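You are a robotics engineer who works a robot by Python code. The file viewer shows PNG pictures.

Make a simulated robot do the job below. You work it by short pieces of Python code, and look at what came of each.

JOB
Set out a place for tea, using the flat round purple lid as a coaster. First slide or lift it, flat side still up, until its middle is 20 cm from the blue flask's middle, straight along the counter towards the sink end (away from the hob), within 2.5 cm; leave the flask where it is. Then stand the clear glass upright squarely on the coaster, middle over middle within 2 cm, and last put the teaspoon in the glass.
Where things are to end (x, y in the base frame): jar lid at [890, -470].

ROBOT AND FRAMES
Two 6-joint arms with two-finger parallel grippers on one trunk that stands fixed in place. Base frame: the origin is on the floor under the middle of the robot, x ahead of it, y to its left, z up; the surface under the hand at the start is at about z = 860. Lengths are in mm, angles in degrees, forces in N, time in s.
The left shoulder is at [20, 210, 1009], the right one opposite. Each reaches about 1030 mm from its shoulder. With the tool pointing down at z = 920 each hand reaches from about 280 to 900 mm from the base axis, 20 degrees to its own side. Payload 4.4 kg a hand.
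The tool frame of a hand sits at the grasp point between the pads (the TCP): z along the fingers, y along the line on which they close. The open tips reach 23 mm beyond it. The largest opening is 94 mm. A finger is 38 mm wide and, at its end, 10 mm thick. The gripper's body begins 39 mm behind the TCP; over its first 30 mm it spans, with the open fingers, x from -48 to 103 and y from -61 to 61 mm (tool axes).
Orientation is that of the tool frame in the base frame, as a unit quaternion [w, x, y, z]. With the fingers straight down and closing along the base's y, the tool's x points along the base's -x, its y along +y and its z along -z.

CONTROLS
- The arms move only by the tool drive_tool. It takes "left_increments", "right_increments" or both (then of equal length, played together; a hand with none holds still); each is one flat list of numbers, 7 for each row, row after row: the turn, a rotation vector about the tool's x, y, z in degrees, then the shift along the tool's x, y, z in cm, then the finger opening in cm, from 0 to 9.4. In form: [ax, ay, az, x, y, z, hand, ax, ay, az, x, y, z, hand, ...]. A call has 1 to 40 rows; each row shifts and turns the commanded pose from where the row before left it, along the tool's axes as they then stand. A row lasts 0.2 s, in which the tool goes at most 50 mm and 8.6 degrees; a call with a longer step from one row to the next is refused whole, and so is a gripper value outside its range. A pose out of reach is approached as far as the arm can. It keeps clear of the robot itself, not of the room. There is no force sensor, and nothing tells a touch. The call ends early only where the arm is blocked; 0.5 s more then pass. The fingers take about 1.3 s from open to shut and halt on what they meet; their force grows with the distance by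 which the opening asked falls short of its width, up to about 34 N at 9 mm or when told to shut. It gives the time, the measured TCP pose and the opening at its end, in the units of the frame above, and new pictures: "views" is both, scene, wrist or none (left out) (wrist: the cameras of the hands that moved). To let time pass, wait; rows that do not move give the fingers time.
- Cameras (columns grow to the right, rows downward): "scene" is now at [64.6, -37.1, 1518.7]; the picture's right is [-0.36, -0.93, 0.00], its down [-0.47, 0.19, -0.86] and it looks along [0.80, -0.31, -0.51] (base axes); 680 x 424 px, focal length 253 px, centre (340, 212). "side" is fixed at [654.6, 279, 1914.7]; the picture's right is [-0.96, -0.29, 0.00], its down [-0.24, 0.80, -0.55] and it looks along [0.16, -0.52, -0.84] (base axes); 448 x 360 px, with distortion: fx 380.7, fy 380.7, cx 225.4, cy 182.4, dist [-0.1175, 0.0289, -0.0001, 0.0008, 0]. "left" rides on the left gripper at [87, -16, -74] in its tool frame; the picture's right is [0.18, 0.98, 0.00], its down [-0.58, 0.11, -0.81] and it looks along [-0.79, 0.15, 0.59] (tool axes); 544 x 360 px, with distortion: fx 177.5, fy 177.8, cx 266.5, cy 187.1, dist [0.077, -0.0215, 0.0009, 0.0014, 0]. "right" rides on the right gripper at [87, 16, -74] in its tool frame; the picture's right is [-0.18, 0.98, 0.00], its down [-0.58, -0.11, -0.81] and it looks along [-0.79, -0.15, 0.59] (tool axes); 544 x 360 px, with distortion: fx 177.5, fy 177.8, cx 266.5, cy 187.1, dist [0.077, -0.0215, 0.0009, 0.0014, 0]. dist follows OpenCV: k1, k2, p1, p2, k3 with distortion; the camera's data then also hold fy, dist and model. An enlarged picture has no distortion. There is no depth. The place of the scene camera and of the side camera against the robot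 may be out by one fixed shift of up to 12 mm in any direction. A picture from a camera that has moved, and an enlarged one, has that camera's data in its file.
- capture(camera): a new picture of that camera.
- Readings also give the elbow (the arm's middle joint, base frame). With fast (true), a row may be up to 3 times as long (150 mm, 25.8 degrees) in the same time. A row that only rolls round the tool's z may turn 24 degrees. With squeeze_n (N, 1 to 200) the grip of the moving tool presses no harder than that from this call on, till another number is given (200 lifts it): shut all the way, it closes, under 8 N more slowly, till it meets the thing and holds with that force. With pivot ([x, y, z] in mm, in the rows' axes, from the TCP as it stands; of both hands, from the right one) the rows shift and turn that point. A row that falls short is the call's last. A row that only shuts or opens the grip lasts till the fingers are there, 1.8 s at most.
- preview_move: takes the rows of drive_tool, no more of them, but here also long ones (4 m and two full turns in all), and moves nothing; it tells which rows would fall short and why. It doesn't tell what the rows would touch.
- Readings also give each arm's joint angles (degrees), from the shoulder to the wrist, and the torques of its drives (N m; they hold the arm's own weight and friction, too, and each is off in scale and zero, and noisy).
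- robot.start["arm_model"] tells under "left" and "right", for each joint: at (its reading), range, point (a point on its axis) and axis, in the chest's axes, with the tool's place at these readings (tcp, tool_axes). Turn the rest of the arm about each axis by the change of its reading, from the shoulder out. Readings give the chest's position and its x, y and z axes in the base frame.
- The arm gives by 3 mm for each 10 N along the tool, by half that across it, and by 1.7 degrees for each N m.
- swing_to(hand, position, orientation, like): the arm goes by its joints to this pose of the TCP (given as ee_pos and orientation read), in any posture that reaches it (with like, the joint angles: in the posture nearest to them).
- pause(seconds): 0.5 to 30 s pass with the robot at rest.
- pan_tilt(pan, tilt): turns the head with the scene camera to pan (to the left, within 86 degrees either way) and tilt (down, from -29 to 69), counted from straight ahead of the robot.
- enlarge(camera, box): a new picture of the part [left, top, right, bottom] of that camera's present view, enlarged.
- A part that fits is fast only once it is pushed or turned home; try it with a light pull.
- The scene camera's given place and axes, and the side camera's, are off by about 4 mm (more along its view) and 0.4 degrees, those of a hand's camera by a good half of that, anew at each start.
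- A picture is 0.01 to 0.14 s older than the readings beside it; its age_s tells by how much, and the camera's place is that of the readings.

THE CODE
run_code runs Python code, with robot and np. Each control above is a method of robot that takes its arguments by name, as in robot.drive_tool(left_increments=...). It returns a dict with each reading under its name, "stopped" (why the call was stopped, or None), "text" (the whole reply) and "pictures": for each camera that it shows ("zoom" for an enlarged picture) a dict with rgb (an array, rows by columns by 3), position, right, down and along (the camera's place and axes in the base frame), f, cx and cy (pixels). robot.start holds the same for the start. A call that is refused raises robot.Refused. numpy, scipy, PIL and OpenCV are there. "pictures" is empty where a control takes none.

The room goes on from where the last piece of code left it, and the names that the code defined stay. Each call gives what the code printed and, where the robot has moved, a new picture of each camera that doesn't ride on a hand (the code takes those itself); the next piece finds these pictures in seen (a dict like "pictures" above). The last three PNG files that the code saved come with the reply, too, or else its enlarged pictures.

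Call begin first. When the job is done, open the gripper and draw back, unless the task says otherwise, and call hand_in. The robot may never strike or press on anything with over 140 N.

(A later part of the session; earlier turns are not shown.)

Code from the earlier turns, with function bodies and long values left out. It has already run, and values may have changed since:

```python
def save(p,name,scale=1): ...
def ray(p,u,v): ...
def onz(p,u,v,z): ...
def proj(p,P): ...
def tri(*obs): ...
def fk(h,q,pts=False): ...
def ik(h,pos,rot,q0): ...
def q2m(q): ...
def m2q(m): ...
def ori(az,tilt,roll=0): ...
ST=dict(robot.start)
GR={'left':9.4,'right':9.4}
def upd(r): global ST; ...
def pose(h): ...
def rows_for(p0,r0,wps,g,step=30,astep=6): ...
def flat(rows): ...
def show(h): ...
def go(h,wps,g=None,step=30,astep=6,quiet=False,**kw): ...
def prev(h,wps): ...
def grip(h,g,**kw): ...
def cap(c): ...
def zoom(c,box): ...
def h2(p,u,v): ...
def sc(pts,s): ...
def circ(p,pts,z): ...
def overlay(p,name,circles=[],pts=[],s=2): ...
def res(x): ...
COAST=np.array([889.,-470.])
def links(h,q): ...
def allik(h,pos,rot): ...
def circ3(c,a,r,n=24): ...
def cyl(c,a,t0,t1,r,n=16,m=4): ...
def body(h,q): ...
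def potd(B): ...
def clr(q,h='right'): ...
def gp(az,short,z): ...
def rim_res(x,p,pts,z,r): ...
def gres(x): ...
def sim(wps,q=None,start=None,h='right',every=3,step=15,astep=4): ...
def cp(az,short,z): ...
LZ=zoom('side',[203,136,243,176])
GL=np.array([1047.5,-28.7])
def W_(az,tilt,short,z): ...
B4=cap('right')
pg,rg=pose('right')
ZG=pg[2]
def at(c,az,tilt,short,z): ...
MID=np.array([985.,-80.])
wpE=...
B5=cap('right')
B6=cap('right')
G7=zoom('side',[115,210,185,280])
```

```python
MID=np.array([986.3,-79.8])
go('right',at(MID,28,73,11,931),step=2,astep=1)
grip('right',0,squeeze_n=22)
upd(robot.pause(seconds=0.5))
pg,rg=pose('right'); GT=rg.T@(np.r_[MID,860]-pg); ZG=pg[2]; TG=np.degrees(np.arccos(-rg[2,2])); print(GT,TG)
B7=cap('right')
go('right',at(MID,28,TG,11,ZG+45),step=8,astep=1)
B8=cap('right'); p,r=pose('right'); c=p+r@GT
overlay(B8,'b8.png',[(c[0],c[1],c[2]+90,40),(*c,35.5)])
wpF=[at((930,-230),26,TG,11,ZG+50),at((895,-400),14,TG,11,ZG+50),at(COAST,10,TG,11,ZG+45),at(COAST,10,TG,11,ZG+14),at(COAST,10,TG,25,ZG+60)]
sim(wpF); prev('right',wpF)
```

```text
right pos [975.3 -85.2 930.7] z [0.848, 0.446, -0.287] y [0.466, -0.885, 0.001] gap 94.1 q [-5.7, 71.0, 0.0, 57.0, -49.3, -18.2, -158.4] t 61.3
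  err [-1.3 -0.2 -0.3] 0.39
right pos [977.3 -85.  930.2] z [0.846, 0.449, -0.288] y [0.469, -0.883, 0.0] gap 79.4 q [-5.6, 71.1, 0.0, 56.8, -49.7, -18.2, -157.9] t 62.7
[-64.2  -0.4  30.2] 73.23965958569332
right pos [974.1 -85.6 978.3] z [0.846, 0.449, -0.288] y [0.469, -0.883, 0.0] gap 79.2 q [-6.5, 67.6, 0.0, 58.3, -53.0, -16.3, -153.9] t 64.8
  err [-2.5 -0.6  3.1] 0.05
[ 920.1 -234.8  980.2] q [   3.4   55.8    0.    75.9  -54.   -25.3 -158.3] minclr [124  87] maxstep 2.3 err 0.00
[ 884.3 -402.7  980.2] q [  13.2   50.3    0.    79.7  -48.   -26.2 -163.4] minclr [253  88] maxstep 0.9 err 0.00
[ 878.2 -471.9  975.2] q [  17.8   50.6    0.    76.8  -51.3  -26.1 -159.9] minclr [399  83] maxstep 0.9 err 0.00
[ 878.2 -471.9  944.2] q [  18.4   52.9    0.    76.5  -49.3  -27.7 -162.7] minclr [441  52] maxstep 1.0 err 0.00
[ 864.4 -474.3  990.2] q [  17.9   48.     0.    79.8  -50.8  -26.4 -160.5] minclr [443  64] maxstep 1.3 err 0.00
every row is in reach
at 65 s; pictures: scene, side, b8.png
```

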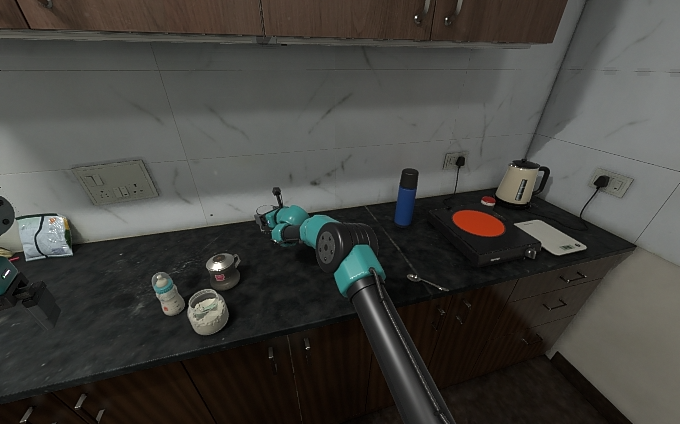

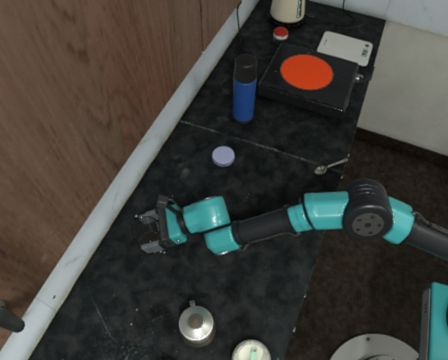

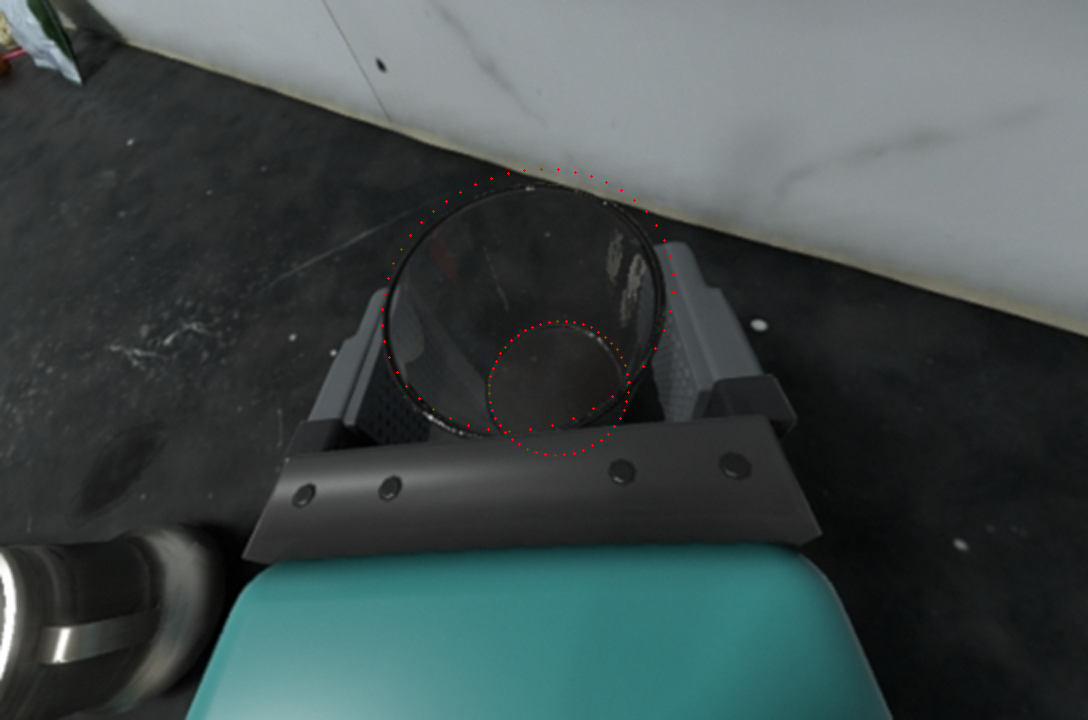

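```python
go('right',wpF[:1]+[at((897,-375),15,TG,11,ZG+50)],step=15,astep=2)
C0=cap('right'); p,r=pose('right'); c=p+r@GT
overlay(C0,'c0.png',[(c[0],c[1],c[2]+90,40),(*COAST,874,38)])
LZ2=zoom('side',[203,136,243,176]); print(np.abs(LZ2['rgb'].astype(int)-LZ['rgb']).mean()); save(LZ2,'lz.png',1.5)
```

```text
right pos [ 887.4 -378.   978.9] z [0.922, 0.251, -0.296] y [0.262, -0.965, -0.001] gap 79.2 q [11.3, 50.5, 0.0, 80.2, -46.4, -25.5, -164.6] t 69.5
  err [ 1.  -0.2 -1.3] 0.51
38.370149142059056
at 69 s; pictures: scene, side, c0.png, lz.png
```

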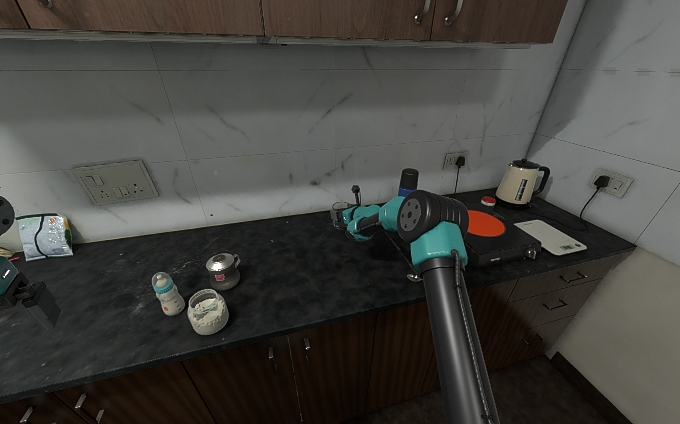

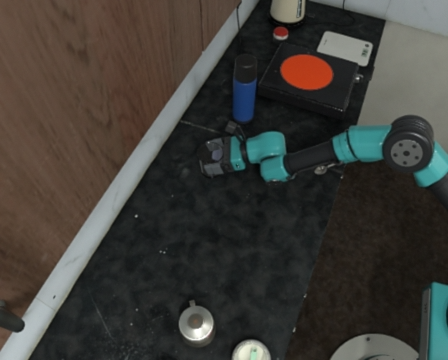

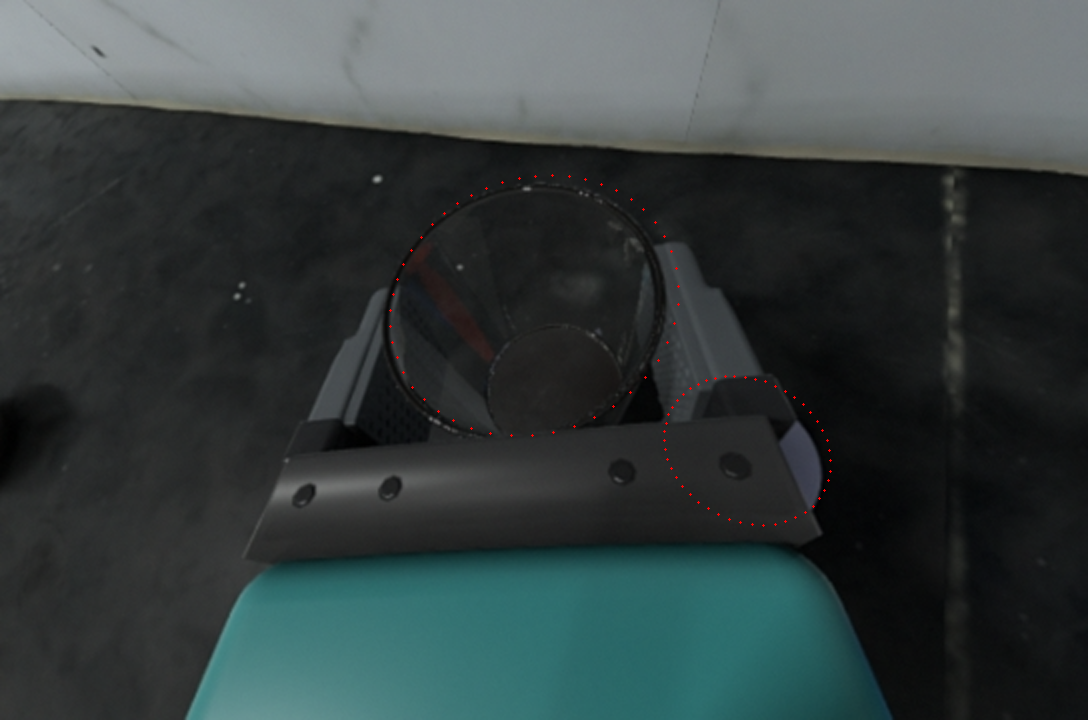

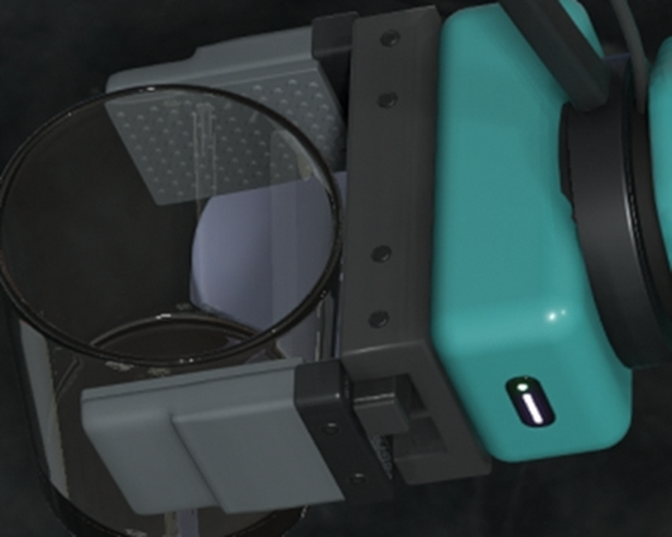

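```python
go('right',[at(COAST,10,TG,10.5,ZG+48),at(COAST,10,TG,10.5,ZG+22)],step=10,astep=2)
C1=cap('right'); p,r=pose('right'); c=p+r@GT; print(c)
overlay(C1,'c1.png',[(c[0],c[1],c[2]+90,40),(*COAST,874,38)])
LZ3=zoom('side',[195,120,251,176]); save(LZ3,'lz.png',2)
```

```text
right pos [ 878.7 -470.8  950.9] z [0.946, 0.161, -0.28] y [0.169, -0.986, 0.004] gap 79.2 q [18.1, 52.4, 0.0, 76.5, -48.5, -27.6, -163.2] t 72.5
  err [ 0.   1.  -1.3] 0.63
[ 889.5 -468.9  880.8]
at 72 s; pictures: scene, side, c1.png, lz.png
```

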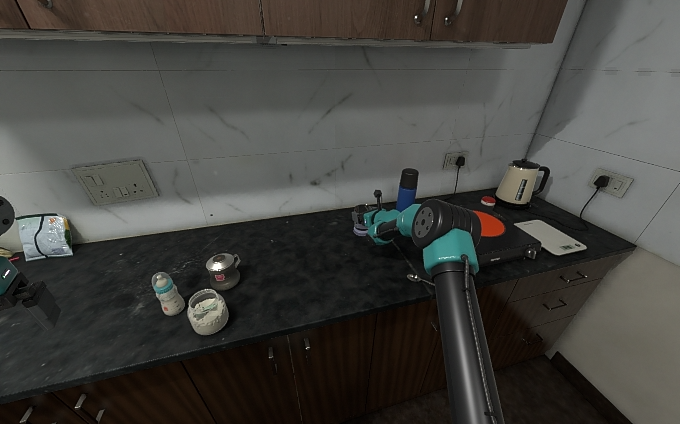

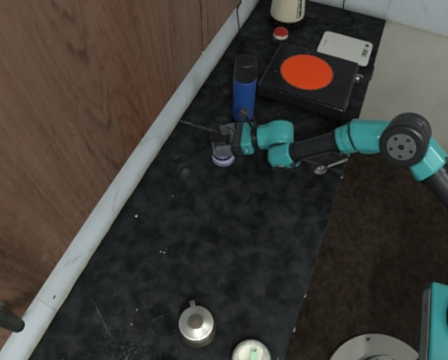

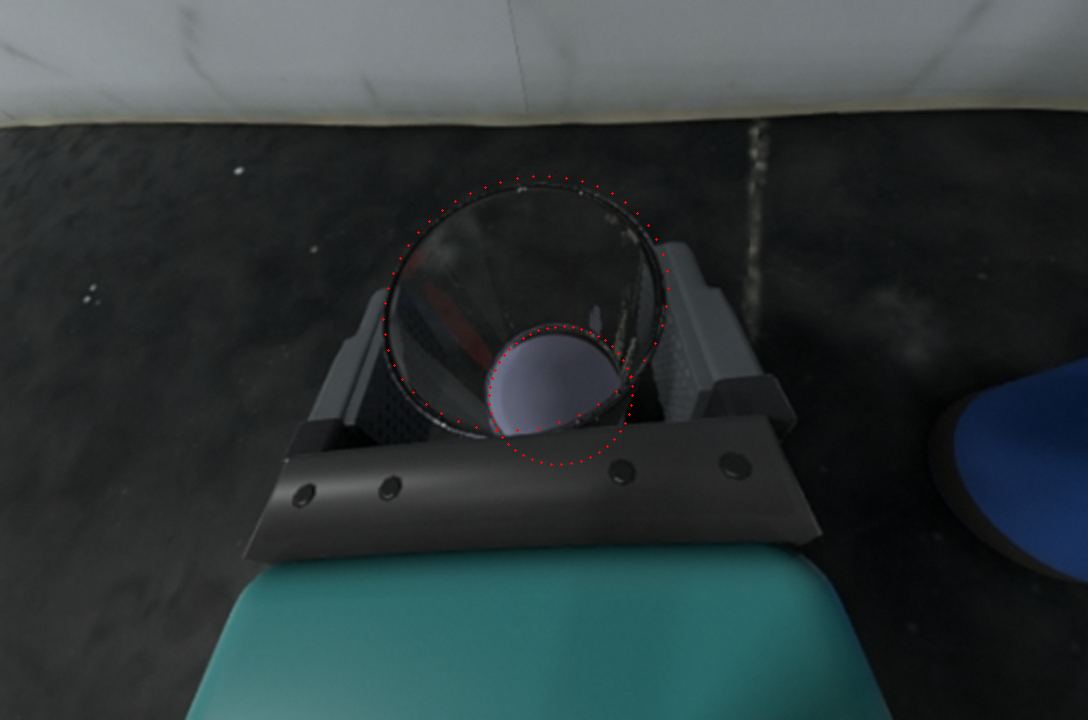

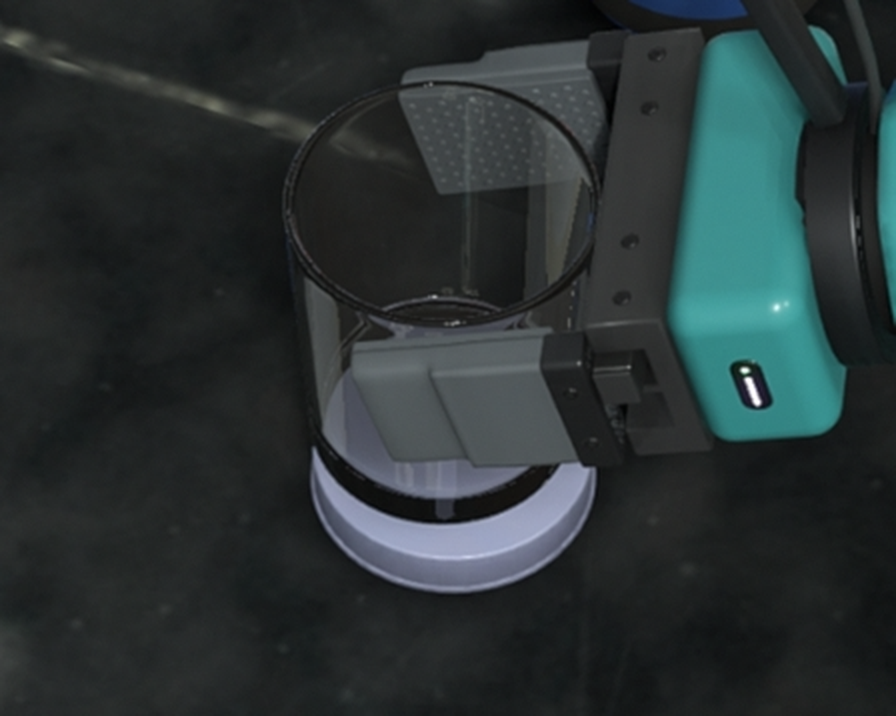

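```python
CP=COAST+[-2,0.5]
go('right',[at(CP,10,TG,10.5,ZG+19),at(CP,10,TG,10.5,ZG+13.5)],step=1.5,astep=1)
print(ST['right_joint torques'])
LZ3=zoom('side',[195,120,251,176]); save(LZ3,'lz.png',2)
LZ4=zoom('scene',[338,198,392,242]); save(LZ4,'lz4.png',1.5)
```

```text
right pos [ 877.1 -471.2  944.6] z [0.942, 0.172, -0.289] y [0.179, -0.984, -0.001] gap 79.2 q [18.5, 52.7, 0.0, 76.8, -49.7, -27.8, -162.3] t 73.8
  err [0.4 0.1 0.9] 0.33
[-13.51, -25.64, -0.87, -8.31, -0.26, -1.03, 0.02]
at 74 s; pictures: scene, side, lz.png, lz4.png
```

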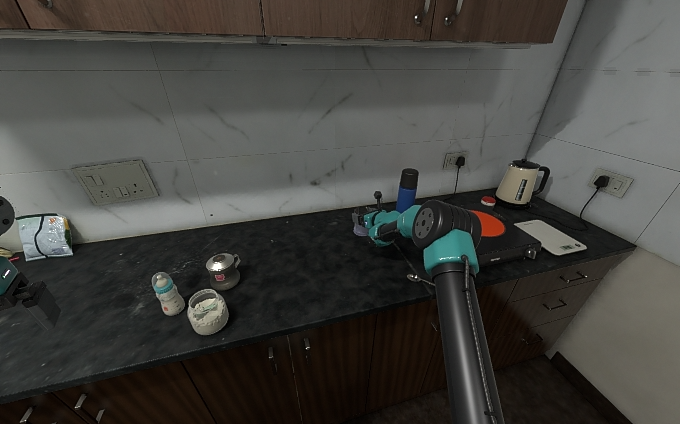

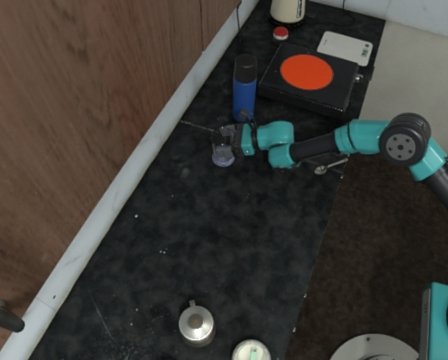

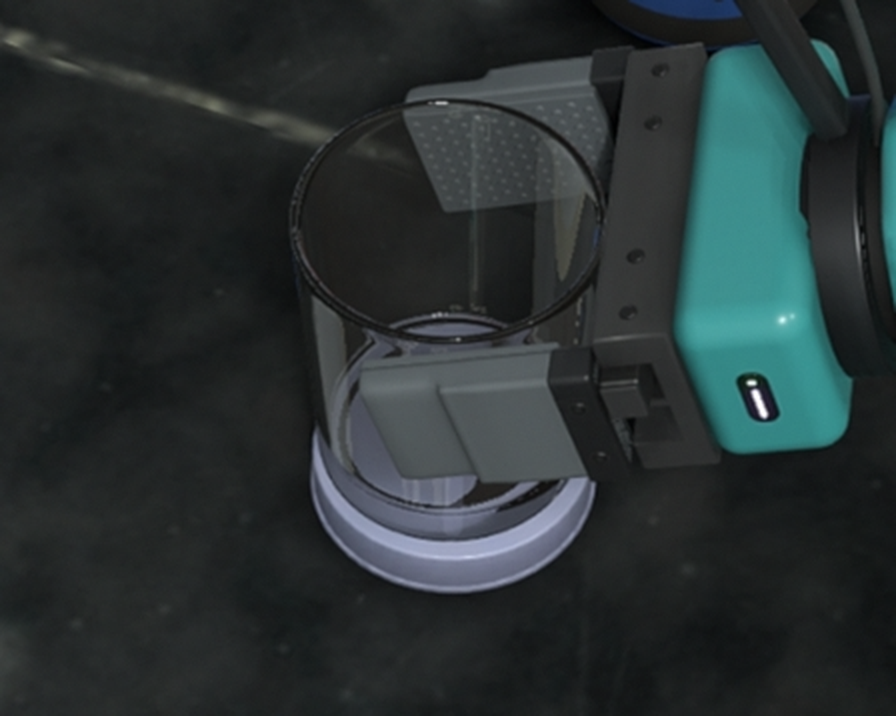

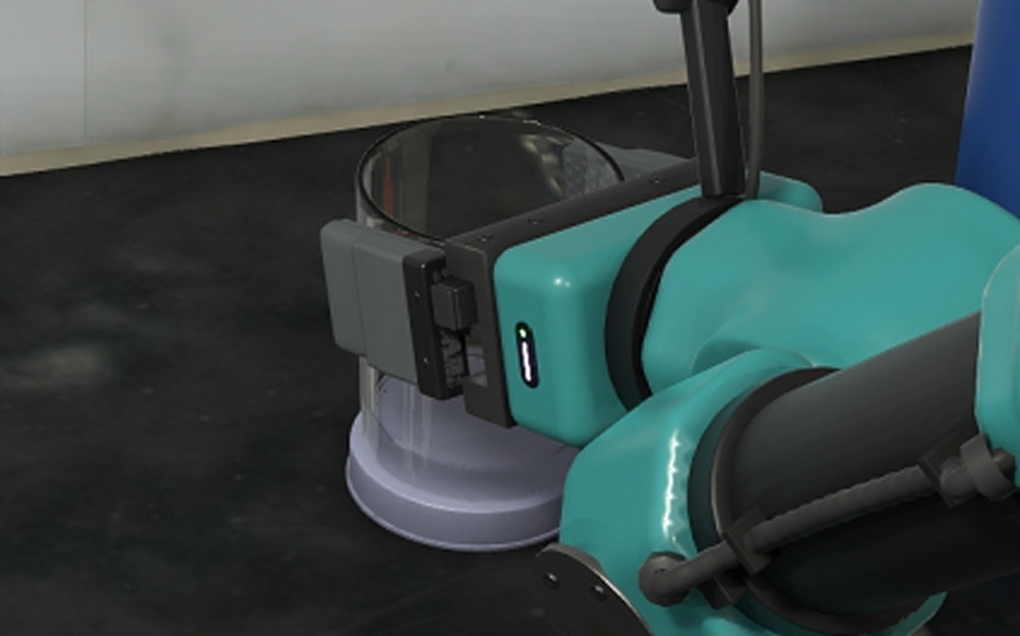

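```python
r=upd(robot.drive_tool(right_increments=flat([[0,0,0,*(pose('right')[1].T@np.array([0,0,-0.1])),0]]*2))); show('right')
print(ST['right_joint torques'])
LZ5=zoom('side',[195,120,251,176]); save(LZ5,'lz.png',2)
```

```text
right pos [ 877.1 -471.2  944.6] z [0.942, 0.17, -0.288] y [0.178, -0.984, 0.001] gap 79.2 q [18.5, 52.7, 0.0, 76.7, -49.7, -27.8, -162.3] t 74.3
[-12.56, -23.42, -1.14, -7.17, -0.3, -0.56, 0.15]
at 74 s; pictures: scene, side, lz.png
```

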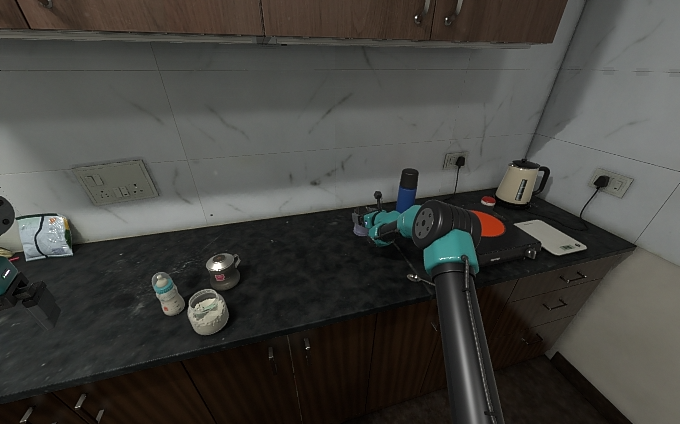

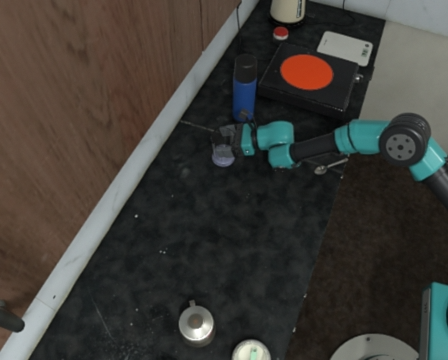

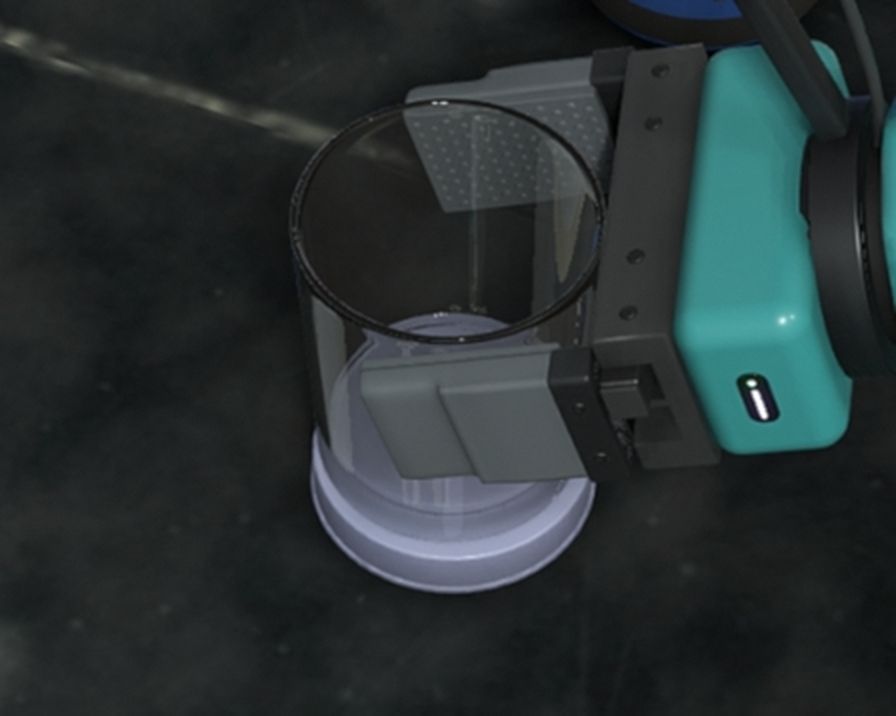

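```python
grip('right',8.6); grip('right',9.4)
wpG=[at(CP,10,TG,35,ZG+22),at(CP,12,72,75,ZG+60),at(CP,15,68,110,ZG+120)]
sim(wpG)
go('right',wpG,step=8,astep=2)
C2=cap('right'); overlay(C2,'c2.png',[(*COAST,964,40),(*COAST,874,38)])
LZ5=zoom('side',[195,120,251,176]); save(LZ5,'lz.png',2)
```

```text
right pos [ 876.7 -471.9  942.2] z [0.94, 0.172, -0.293] y [0.179, -0.984, -0.004] gap 86.2 q [18.6, 52.9, 0.0, 76.7, -50.1, -27.6, -161.8] t 75.1
right pos [ 876.7 -471.9  942.2] z [0.941, 0.171, -0.293] y [0.177, -0.984, -0.005] gap 94.0 q [18.6, 52.9, 0.0, 76.7, -50.1, -27.6, -161.8] t 75.9
[ 852.5 -475.6  952.2] q [  19.    49.5    0.    82.2  -47.1  -29.5 -165.6] minclr [446  55] maxstep 2.9 err 0.00
[ 813.6 -485.1  990.2] q [  20.4   42.6    0.    89.5  -53.   -30.  -161.7] minclr [458  70] maxstep 2.0 err 0.00
[ 780.7 -498.  1050.2] q [  22.5   35.2    0.    92.9  -71.3  -27.2 -145.8] minclr [480 112] maxstep 4.3 err 0.00
right pos [ 779. -496. 1051.] z [0.899, 0.239, -0.367] y [0.257, -0.966, -0.0] gap 94.0 q [22.4, 35.1, 0.0, 93.2, -70.2, -27.4, -146.7] t 80.3
  err [-1.7  2.   0.8] 0.49
at 80 s; pictures: scene, side, c2.png, lz.png
```

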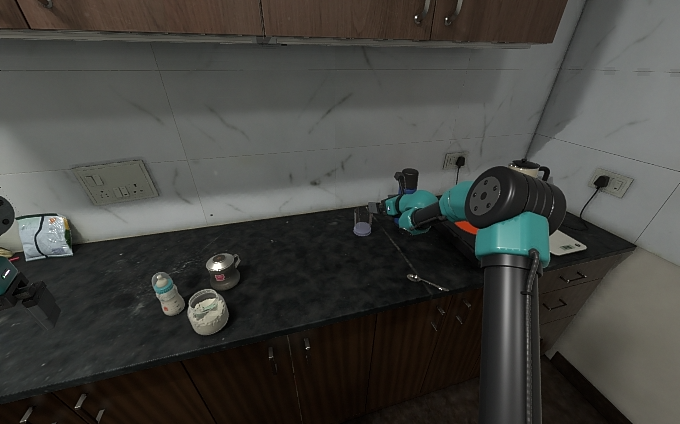

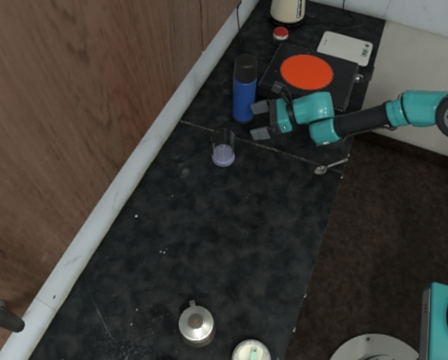

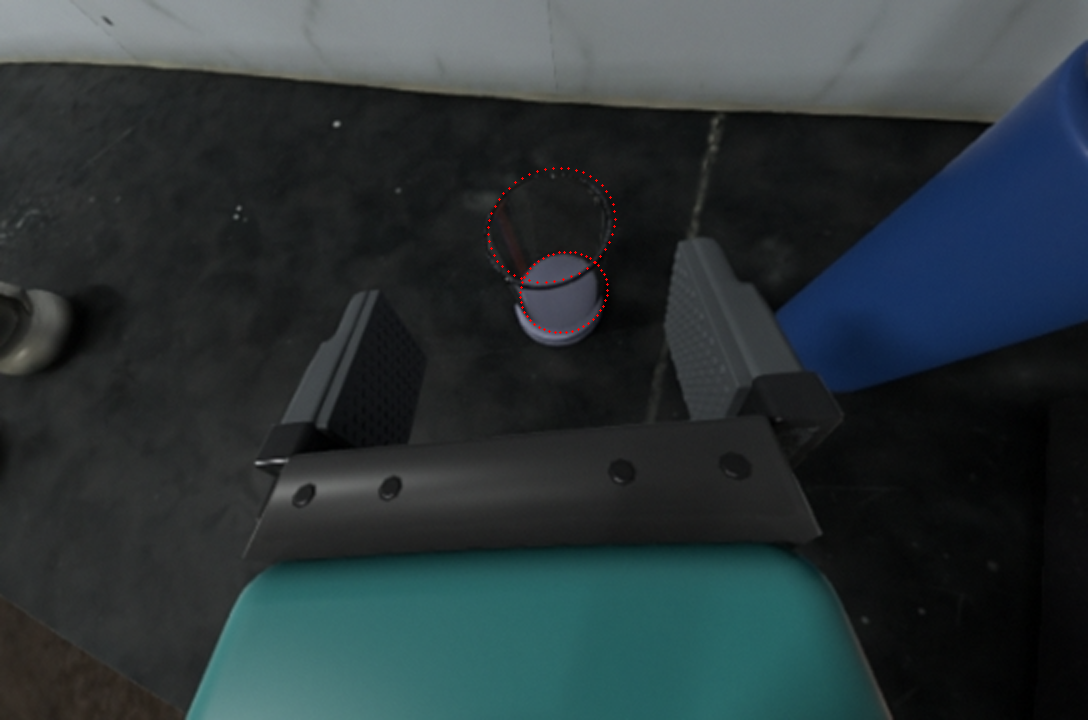

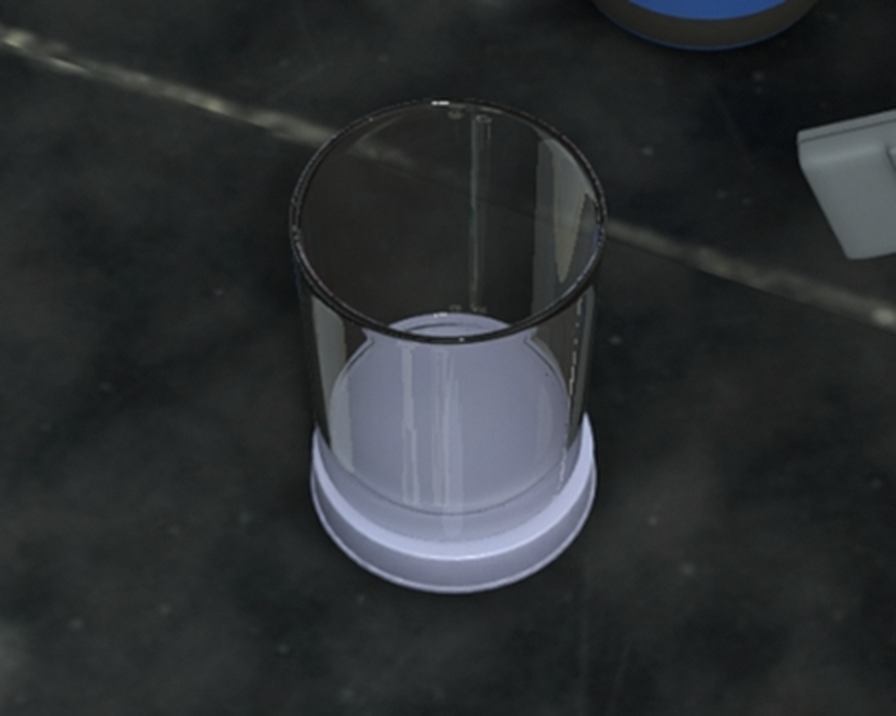

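```python
w=((700,-450,1120),ori(18,64,180)); sim([w]); go('right',w,step=25)
Pt=np.array([540,-520,1090.]);Rt=ori(42,0,0)
qt,e=ik('right',Pt,Rt,[15,22,0,93,-22,65,-50]);print(qt,e)
q0=np.array(ST['right_joint angles'])
for t in np.linspace(0,1,6): print(fk('right',q0+(qt-q0)*t)[0])
r=upd(robot.swing_to(hand='right',position=Pt.tolist(),orientation=m2q(Rt),like=qt.tolist())); print(r['stopped']); show('right')
go('right',((510,-545,980),Rt),step=25)
S1=zoom('right',[170,10,380,200]); save(S1,'s1.png',2)
```

```text
[ 700. -450. 1120.] q [  20.    21.4    0.   107.   -78.8  -23.9 -139.2] minclr [497 173] maxstep 2.3 err 0.00
right pos [ 701.  -450.8 1120.7] z [0.852, 0.275, -0.446] y [0.307, -0.952, -0.0] gap 94.0 q [20.1, 21.5, 0.0, 106.6, -79.9, -23.4, -138.0] t 81.7
  err [ 1.  -0.8  0.7] 0.49
[ 14.6  18.4   0.   94.4 -21.7  63.6 -47.4] 1.2943138848717188e-13
[ 701.3 -451.3 1121. ]
[ 695.6 -506.  1115.3]
[ 669.7 -544.  1105. ]
[ 630.3 -559.  1093.4]
[ 585.  -549.7 1086.4]
[ 540. -520. 1090.]
None
right pos [ 538.8 -520.3 1089.8] z [0.001, -0.002, -1.0] y [-0.667, 0.745, -0.002] gap 94.0 q [14.6, 18.3, 0.0, 94.6, -21.8, 63.5, -47.3] t 84.7
right pos [ 511.3 -544.   981.2] z [0.005, -0.002, -1.0] y [-0.67, 0.742, -0.005] gap 94.0 q [21.6, 22.0, 0.0, 104.5, -25.2, 48.5, -47.6] t 86.2
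  err [1.3 1.  1.2] 0.34
at 86 s; pictures: scene, side, s1.png
```

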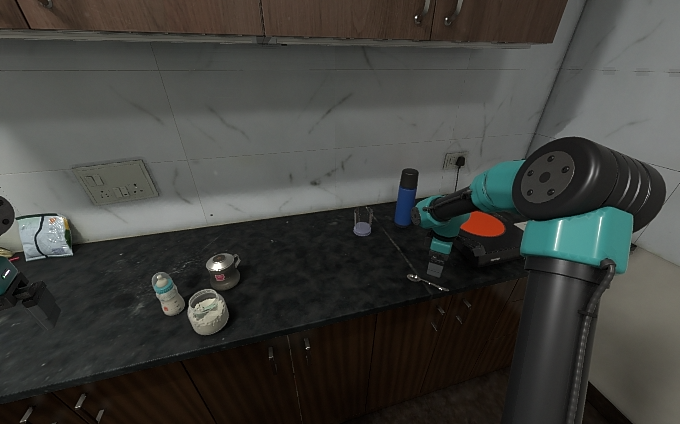

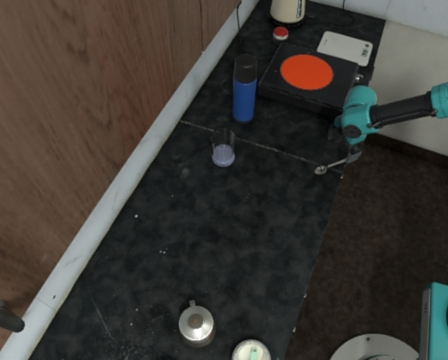

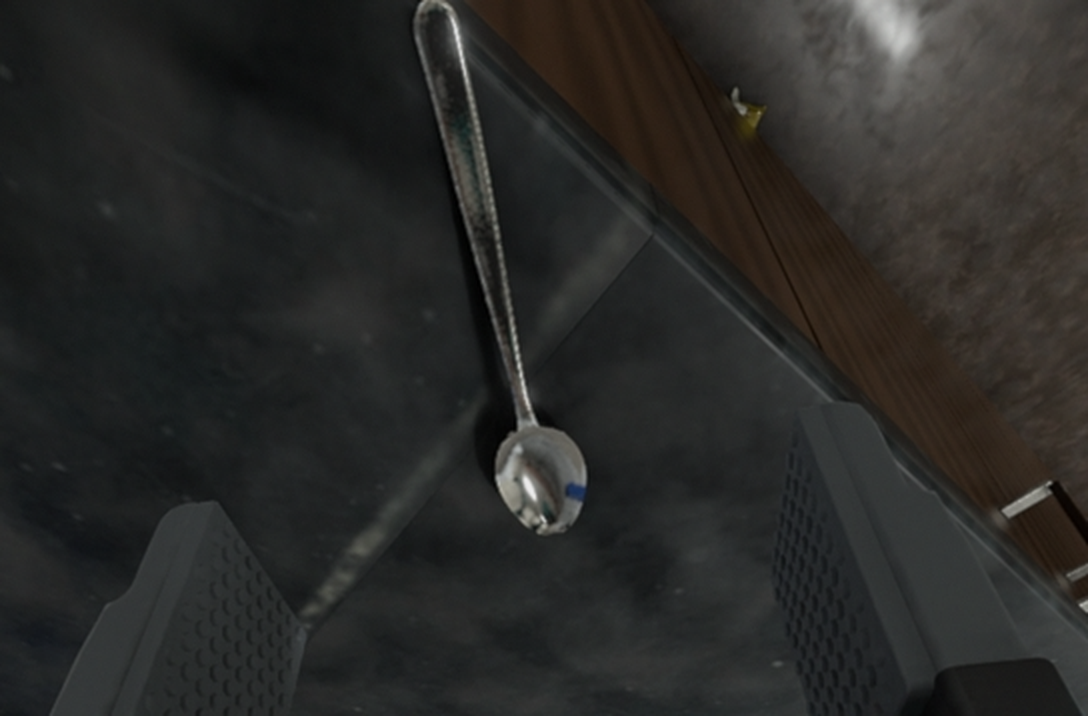

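```python
w=[((505,-525,970),ori(-10,5)),((500,-520,930),ori(-47,15))]
sim(w); go('right',w,step=20,astep=6)
S2=zoom('right',[150,20,400,185]); save(S2,'s2.png',2)
```

```text
[ 505. -525.  970.] q [ 21.   20.2   0.  111.2 -28.2  39.6   8.7] minclr [552 149] maxstep 4.3 err 0.00
[ 500. -520.  930.] q [ 23.6  20.6   0.  124.1 -64.6  26.   78.8] minclr [542  96] maxstep 8.2 err 0.00
right pos [ 500.1 -520.   929.1] z [0.168, -0.186, -0.968] y [0.732, 0.681, -0.004] gap 94.0 q [23.4, 20.8, 0.0, 123.7, -63.2, 26.5, 77.6] t 89.8
  err [ 0.1  0.  -0.9] 0.55
at 90 s; pictures: scene, side, s2.png
```

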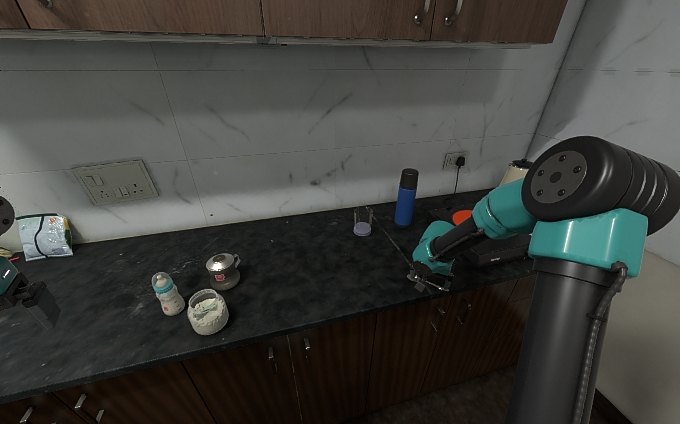

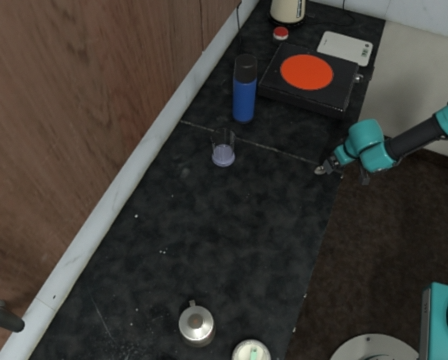

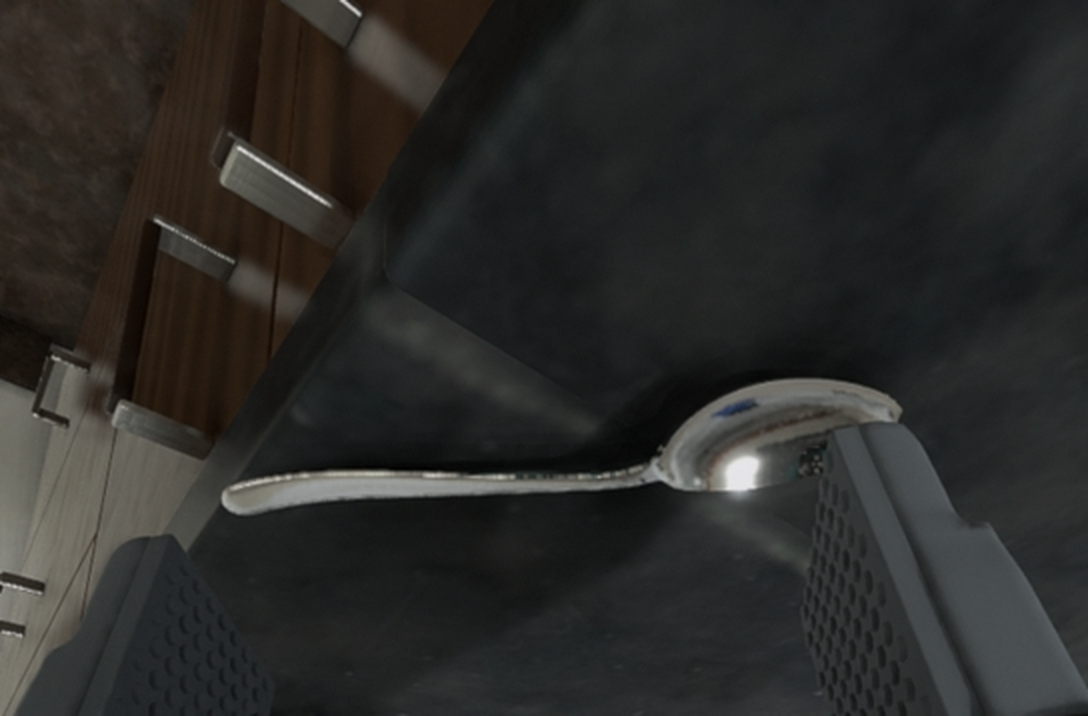

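```python
E=tri(h2(S1,434,0),h2(S2,222,500)); N=tri(h2(S1,527,425),h2(S2,655,470)); T=tri(h2(S1,548,534),h2(S2,901,412))
print(E,N,T)
E,N,T=E[0],N[0],T[0]
sdir=(T-E)[:2]; Ls=np.linalg.norm(sdir); sdir/=Ls; print(Ls,np.degrees(np.arctan2(sdir[1],sdir[0])))
nrm=np.array([-sdir[1],sdir[0],0])
for uv in [(240,499),(270,494),(310,488),(360,485),(420,485),(500,484),(580,482),(630,477)]:
    o,d=ray(*h2(S2,*uv)); P=o+d*((E-o)@nrm)/(d@nrm); print(round((P-E)[:2]@sdir,1),P)
for a,b in [((414,30),(459,26)),((432,100),(474,95)),((458,200),(494,195)),((488,300),(510,297)),((496,470),(587,470))]:
    A=onz(*h2(S1,*a),866);B=onz(*h2(S1,*b),866); print(round(((A+B)/2-E)[:2]@sdir,1),round(((A+B)/2-E)@nrm,1),np.linalg.norm(A-B).round(1))
print('seam',tri(h2(S1,655,233),h2(S2,388,277)),tri(h2(S1,541,121),h2(S2,299,415)))
```

```text
(array([ 471.6, -585.9,  866.9]), [1.9, 1.9]) (array([ 538.2, -522.9,  876.7]), [1.4, 1.4]) (array([ 574. , -491.6,  871.4]), [2.1, 2.1])
139.19472442156072 42.65809902497616
2.1 [ 473.2 -584.4  866. ]
9.1 [ 478.3 -579.7  865.9]
18.3 [ 485.  -573.5  865.9]
29.5 [ 493.3 -565.9  867.2]
42.7 [ 503.  -556.9  869.5]
59.6 [ 515.5 -545.5  872.3]
75.9 [ 527.4 -534.5  874.7]
85.8 [ 534.7 -527.8  875.3]
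5.7 -2.0 9.2
17.3 -1.7 9.2
36.9 -1.4 8.7
61.2 -1.0 5.9
118.4 1.0 30.0
seam (array([ 481.3, -520.1,  864. ]), [2.5, 2.5]) (array([ 478.1, -556.7,  863.6]), [1.5, 1.5])
at 90 s; pictures: none, as the robot has not moved
```

```python
AZ=42.9
Rs=ori(AZ,0,0)
GP=E[:2]+33*sdir-0.8*nrm[:2]; print(GP)
go('right',[((498,-545,945),ori(0,5)),((*GP,935),Rs)],g=3.2,step=20)
go('right',((*GP,897),Rs),step=8)
S3=zoom('right',[170,30,380,200]); p,r=pose('right')
overlay(S3,'s3.png',pts=[p+r@np.array([x,0,p[2]-863]) for x in (-19,0,19)]+[p+r@np.array([x,y,23]) for x in (-19,19) for y in (-16,16)])
S4=zoom('side',[305,140,365,190]); save(S4,'s4.png',2)
```

```text
[ 496.4 -564.1]
right pos [ 495.3 -565.8  935.4] z [0.003, -0.003, -1.0] y [-0.681, 0.732, -0.004] gap 31.9 q [25.6, 24.5, 0.0, 106.8, -27.3, 42.9, -49.3] t 93.5
  err [-1.1 -1.7  0.4] 0.26
right pos [ 496.2 -563.2  895.3] z [0.003, 0.003, -1.0] y [-0.68, 0.734, 0.0] gap 31.9 q [26.9, 27.6, 0.0, 108.1, -29.0, 38.4, -47.8] t 94.9
  err [-0.2  0.9 -1.7] 0.27
at 95 s; pictures: scene, side, s3.png, s4.png
```

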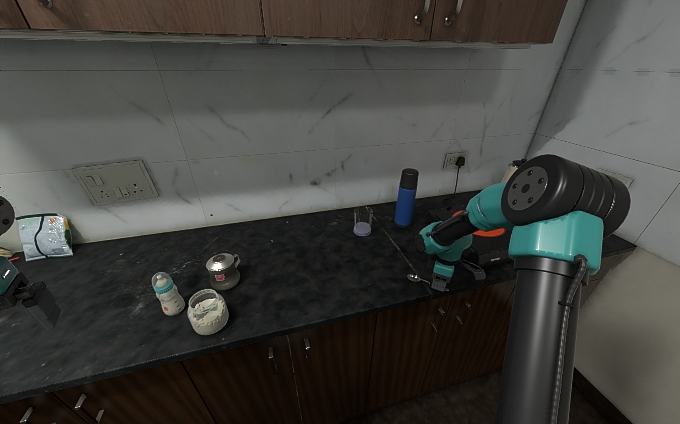

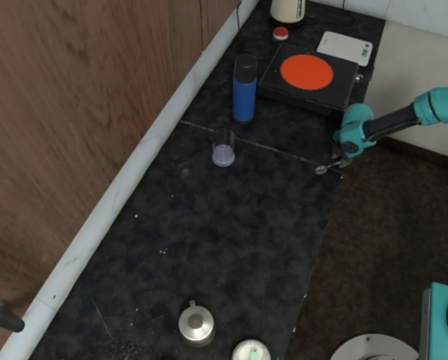

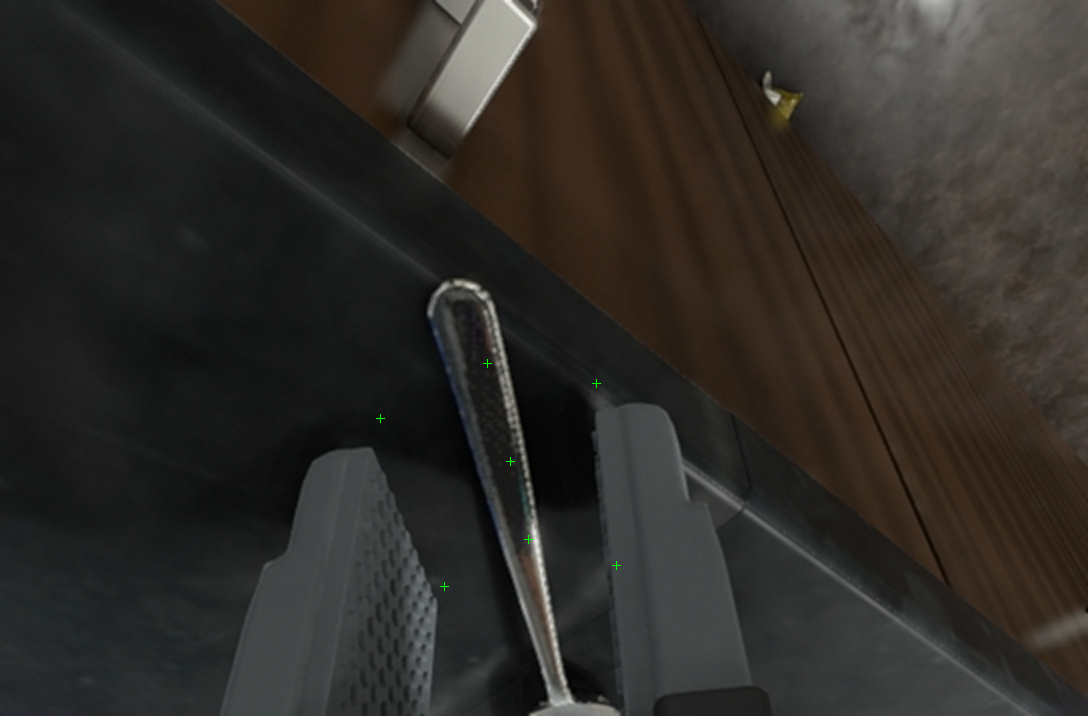

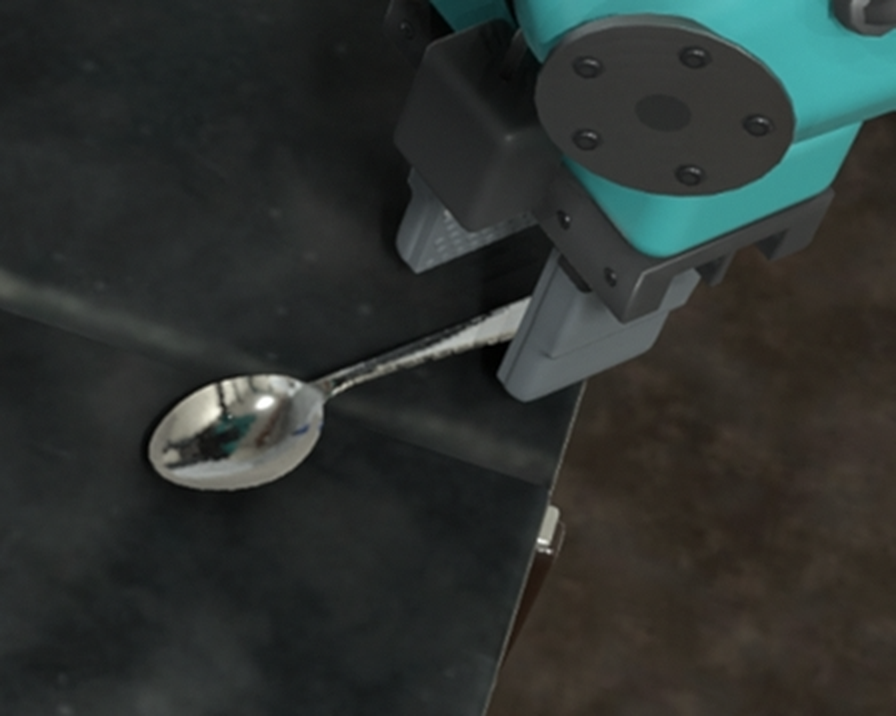

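```python
def nudge(h,dv,g=None,n=1,**kw):
    if g is not None: GR[h]=g
    return upd(robot.drive_tool(**{h+'_increments':flat([[0,0,0,*(pose(h)[1].T@np.array(dv)/10/n),GR[h]]]*n+[[0,0,0,0,0,0,GR[h]]])},**kw))
go('right',((*(GP-0.5*nrm[:2]),887),Rs),step=3)
print(ST['right_joint torques'])
for i in range(6):
    z0=pose('right')[0][2]; t0=ST['right_joint torques'][1]
    nudge('right',[0,0,-1.0]); print(pose('right')[0],ST['right_joint torques'])
    if pose('right')[0][2]<883.4 or ST['right_joint torques'][1]-t0>1.5: break
```

```text
right pos [ 496.3 -564.4  887.7] z [-0.01, -0.002, -1.0] y [-0.68, 0.734, 0.006] gap 31.9 q [27.1, 28.5, 0.0, 108.2, -30.0, 38.2, -47.0] t 95.7
  err [-0.5  0.1  0.7] 0.59
[-9.35, -19.62, -0.74, -7.02, -0.42, -0.08, 0.08]
[ 497.4 -563.8  887.7] [-10.02, -19.77, -0.91, -6.09, -0.54, -0.12, 0.17]
[ 497.6 -563.6  886.6] [-9.49, -19.17, -1.29, -6.66, -0.54, -0.04, 0.17]
[ 498.3 -563.3  884.2] [-8.88, -19.74, -0.6, -6.25, -0.45, -0.21, 0.08]
[ 497.2 -564.   883.9] [-9.44, -19.47, -0.86, -6.06, -0.57, -0.12, 0.04]
[ 497.1 -564.   884. ] [-8.62, -19.82, -0.57, -6.59, -0.55, -0.07, 0.01]
[ 497.1 -564.3  883.1] [-8.85, -18.72, -1.08, -5.82, -0.44, -0.19, 0.11]
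at 99 s; pictures: scene, side
```

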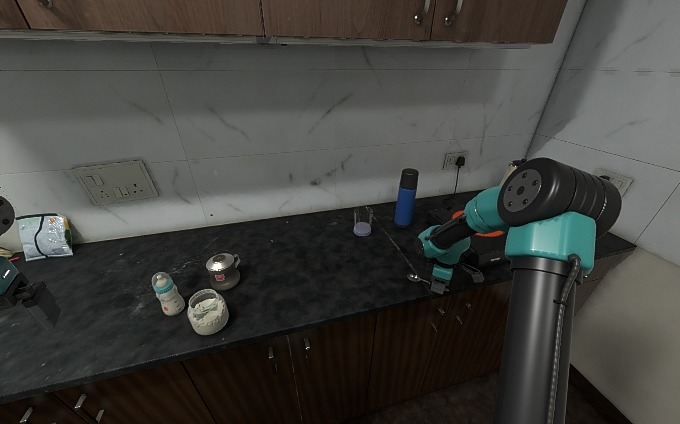

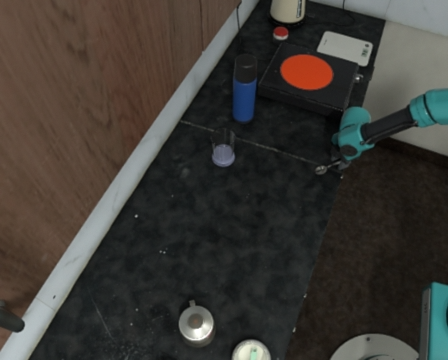

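```python
grip('right',1.6)
grip('right',0,squeeze_n=28)
upd(robot.pause(seconds=0.5)); show('right')
S5=zoom('right',[170,60,380,230]); save(S5,'s5.png',1.5)
pg,rg=pose('right')
nudge('right',[3,3,20],n=5); show('right')
S6=zoom('right',[170,60,380,230]); save(S6,'s6.png',1.5)
S7=zoom('scene',[395,255,465,305]); save(S7,'s7.png',1.5)
```

```text
right pos [ 497.5 -564.8  882.9] z [-0.002, -0.001, -1.0] y [-0.681, 0.732, 0.001] gap 15.9 q [27.3, 28.9, 0.0, 108.4, -30.4, 37.3, -46.6] t 99.9
right pos [ 497.3 -564.6  882.9] z [-0.001, 0.002, -1.0] y [-0.681, 0.732, 0.002] gap 8.2 q [27.3, 28.9, 0.0, 108.4, -30.3, 37.2, -46.7] t 100.9
right pos [ 497.3 -564.6  882.9] z [-0.001, 0.002, -1.0] y [-0.681, 0.732, 0.002] gap 8.2 q [27.3, 28.9, 0.0, 108.4, -30.3, 37.2, -46.7] t 101.4
right pos [ 500.4 -560.7  902.5] z [-0.002, -0.001, -1.0] y [-0.681, 0.732, 0.001] gap 8.2 q [26.3, 27.4, 0.0, 107.8, -29.1, 39.4, -47.3] t 102.8
at 103 s; pictures: scene, side, s5.png, s6.png, s7.png
```

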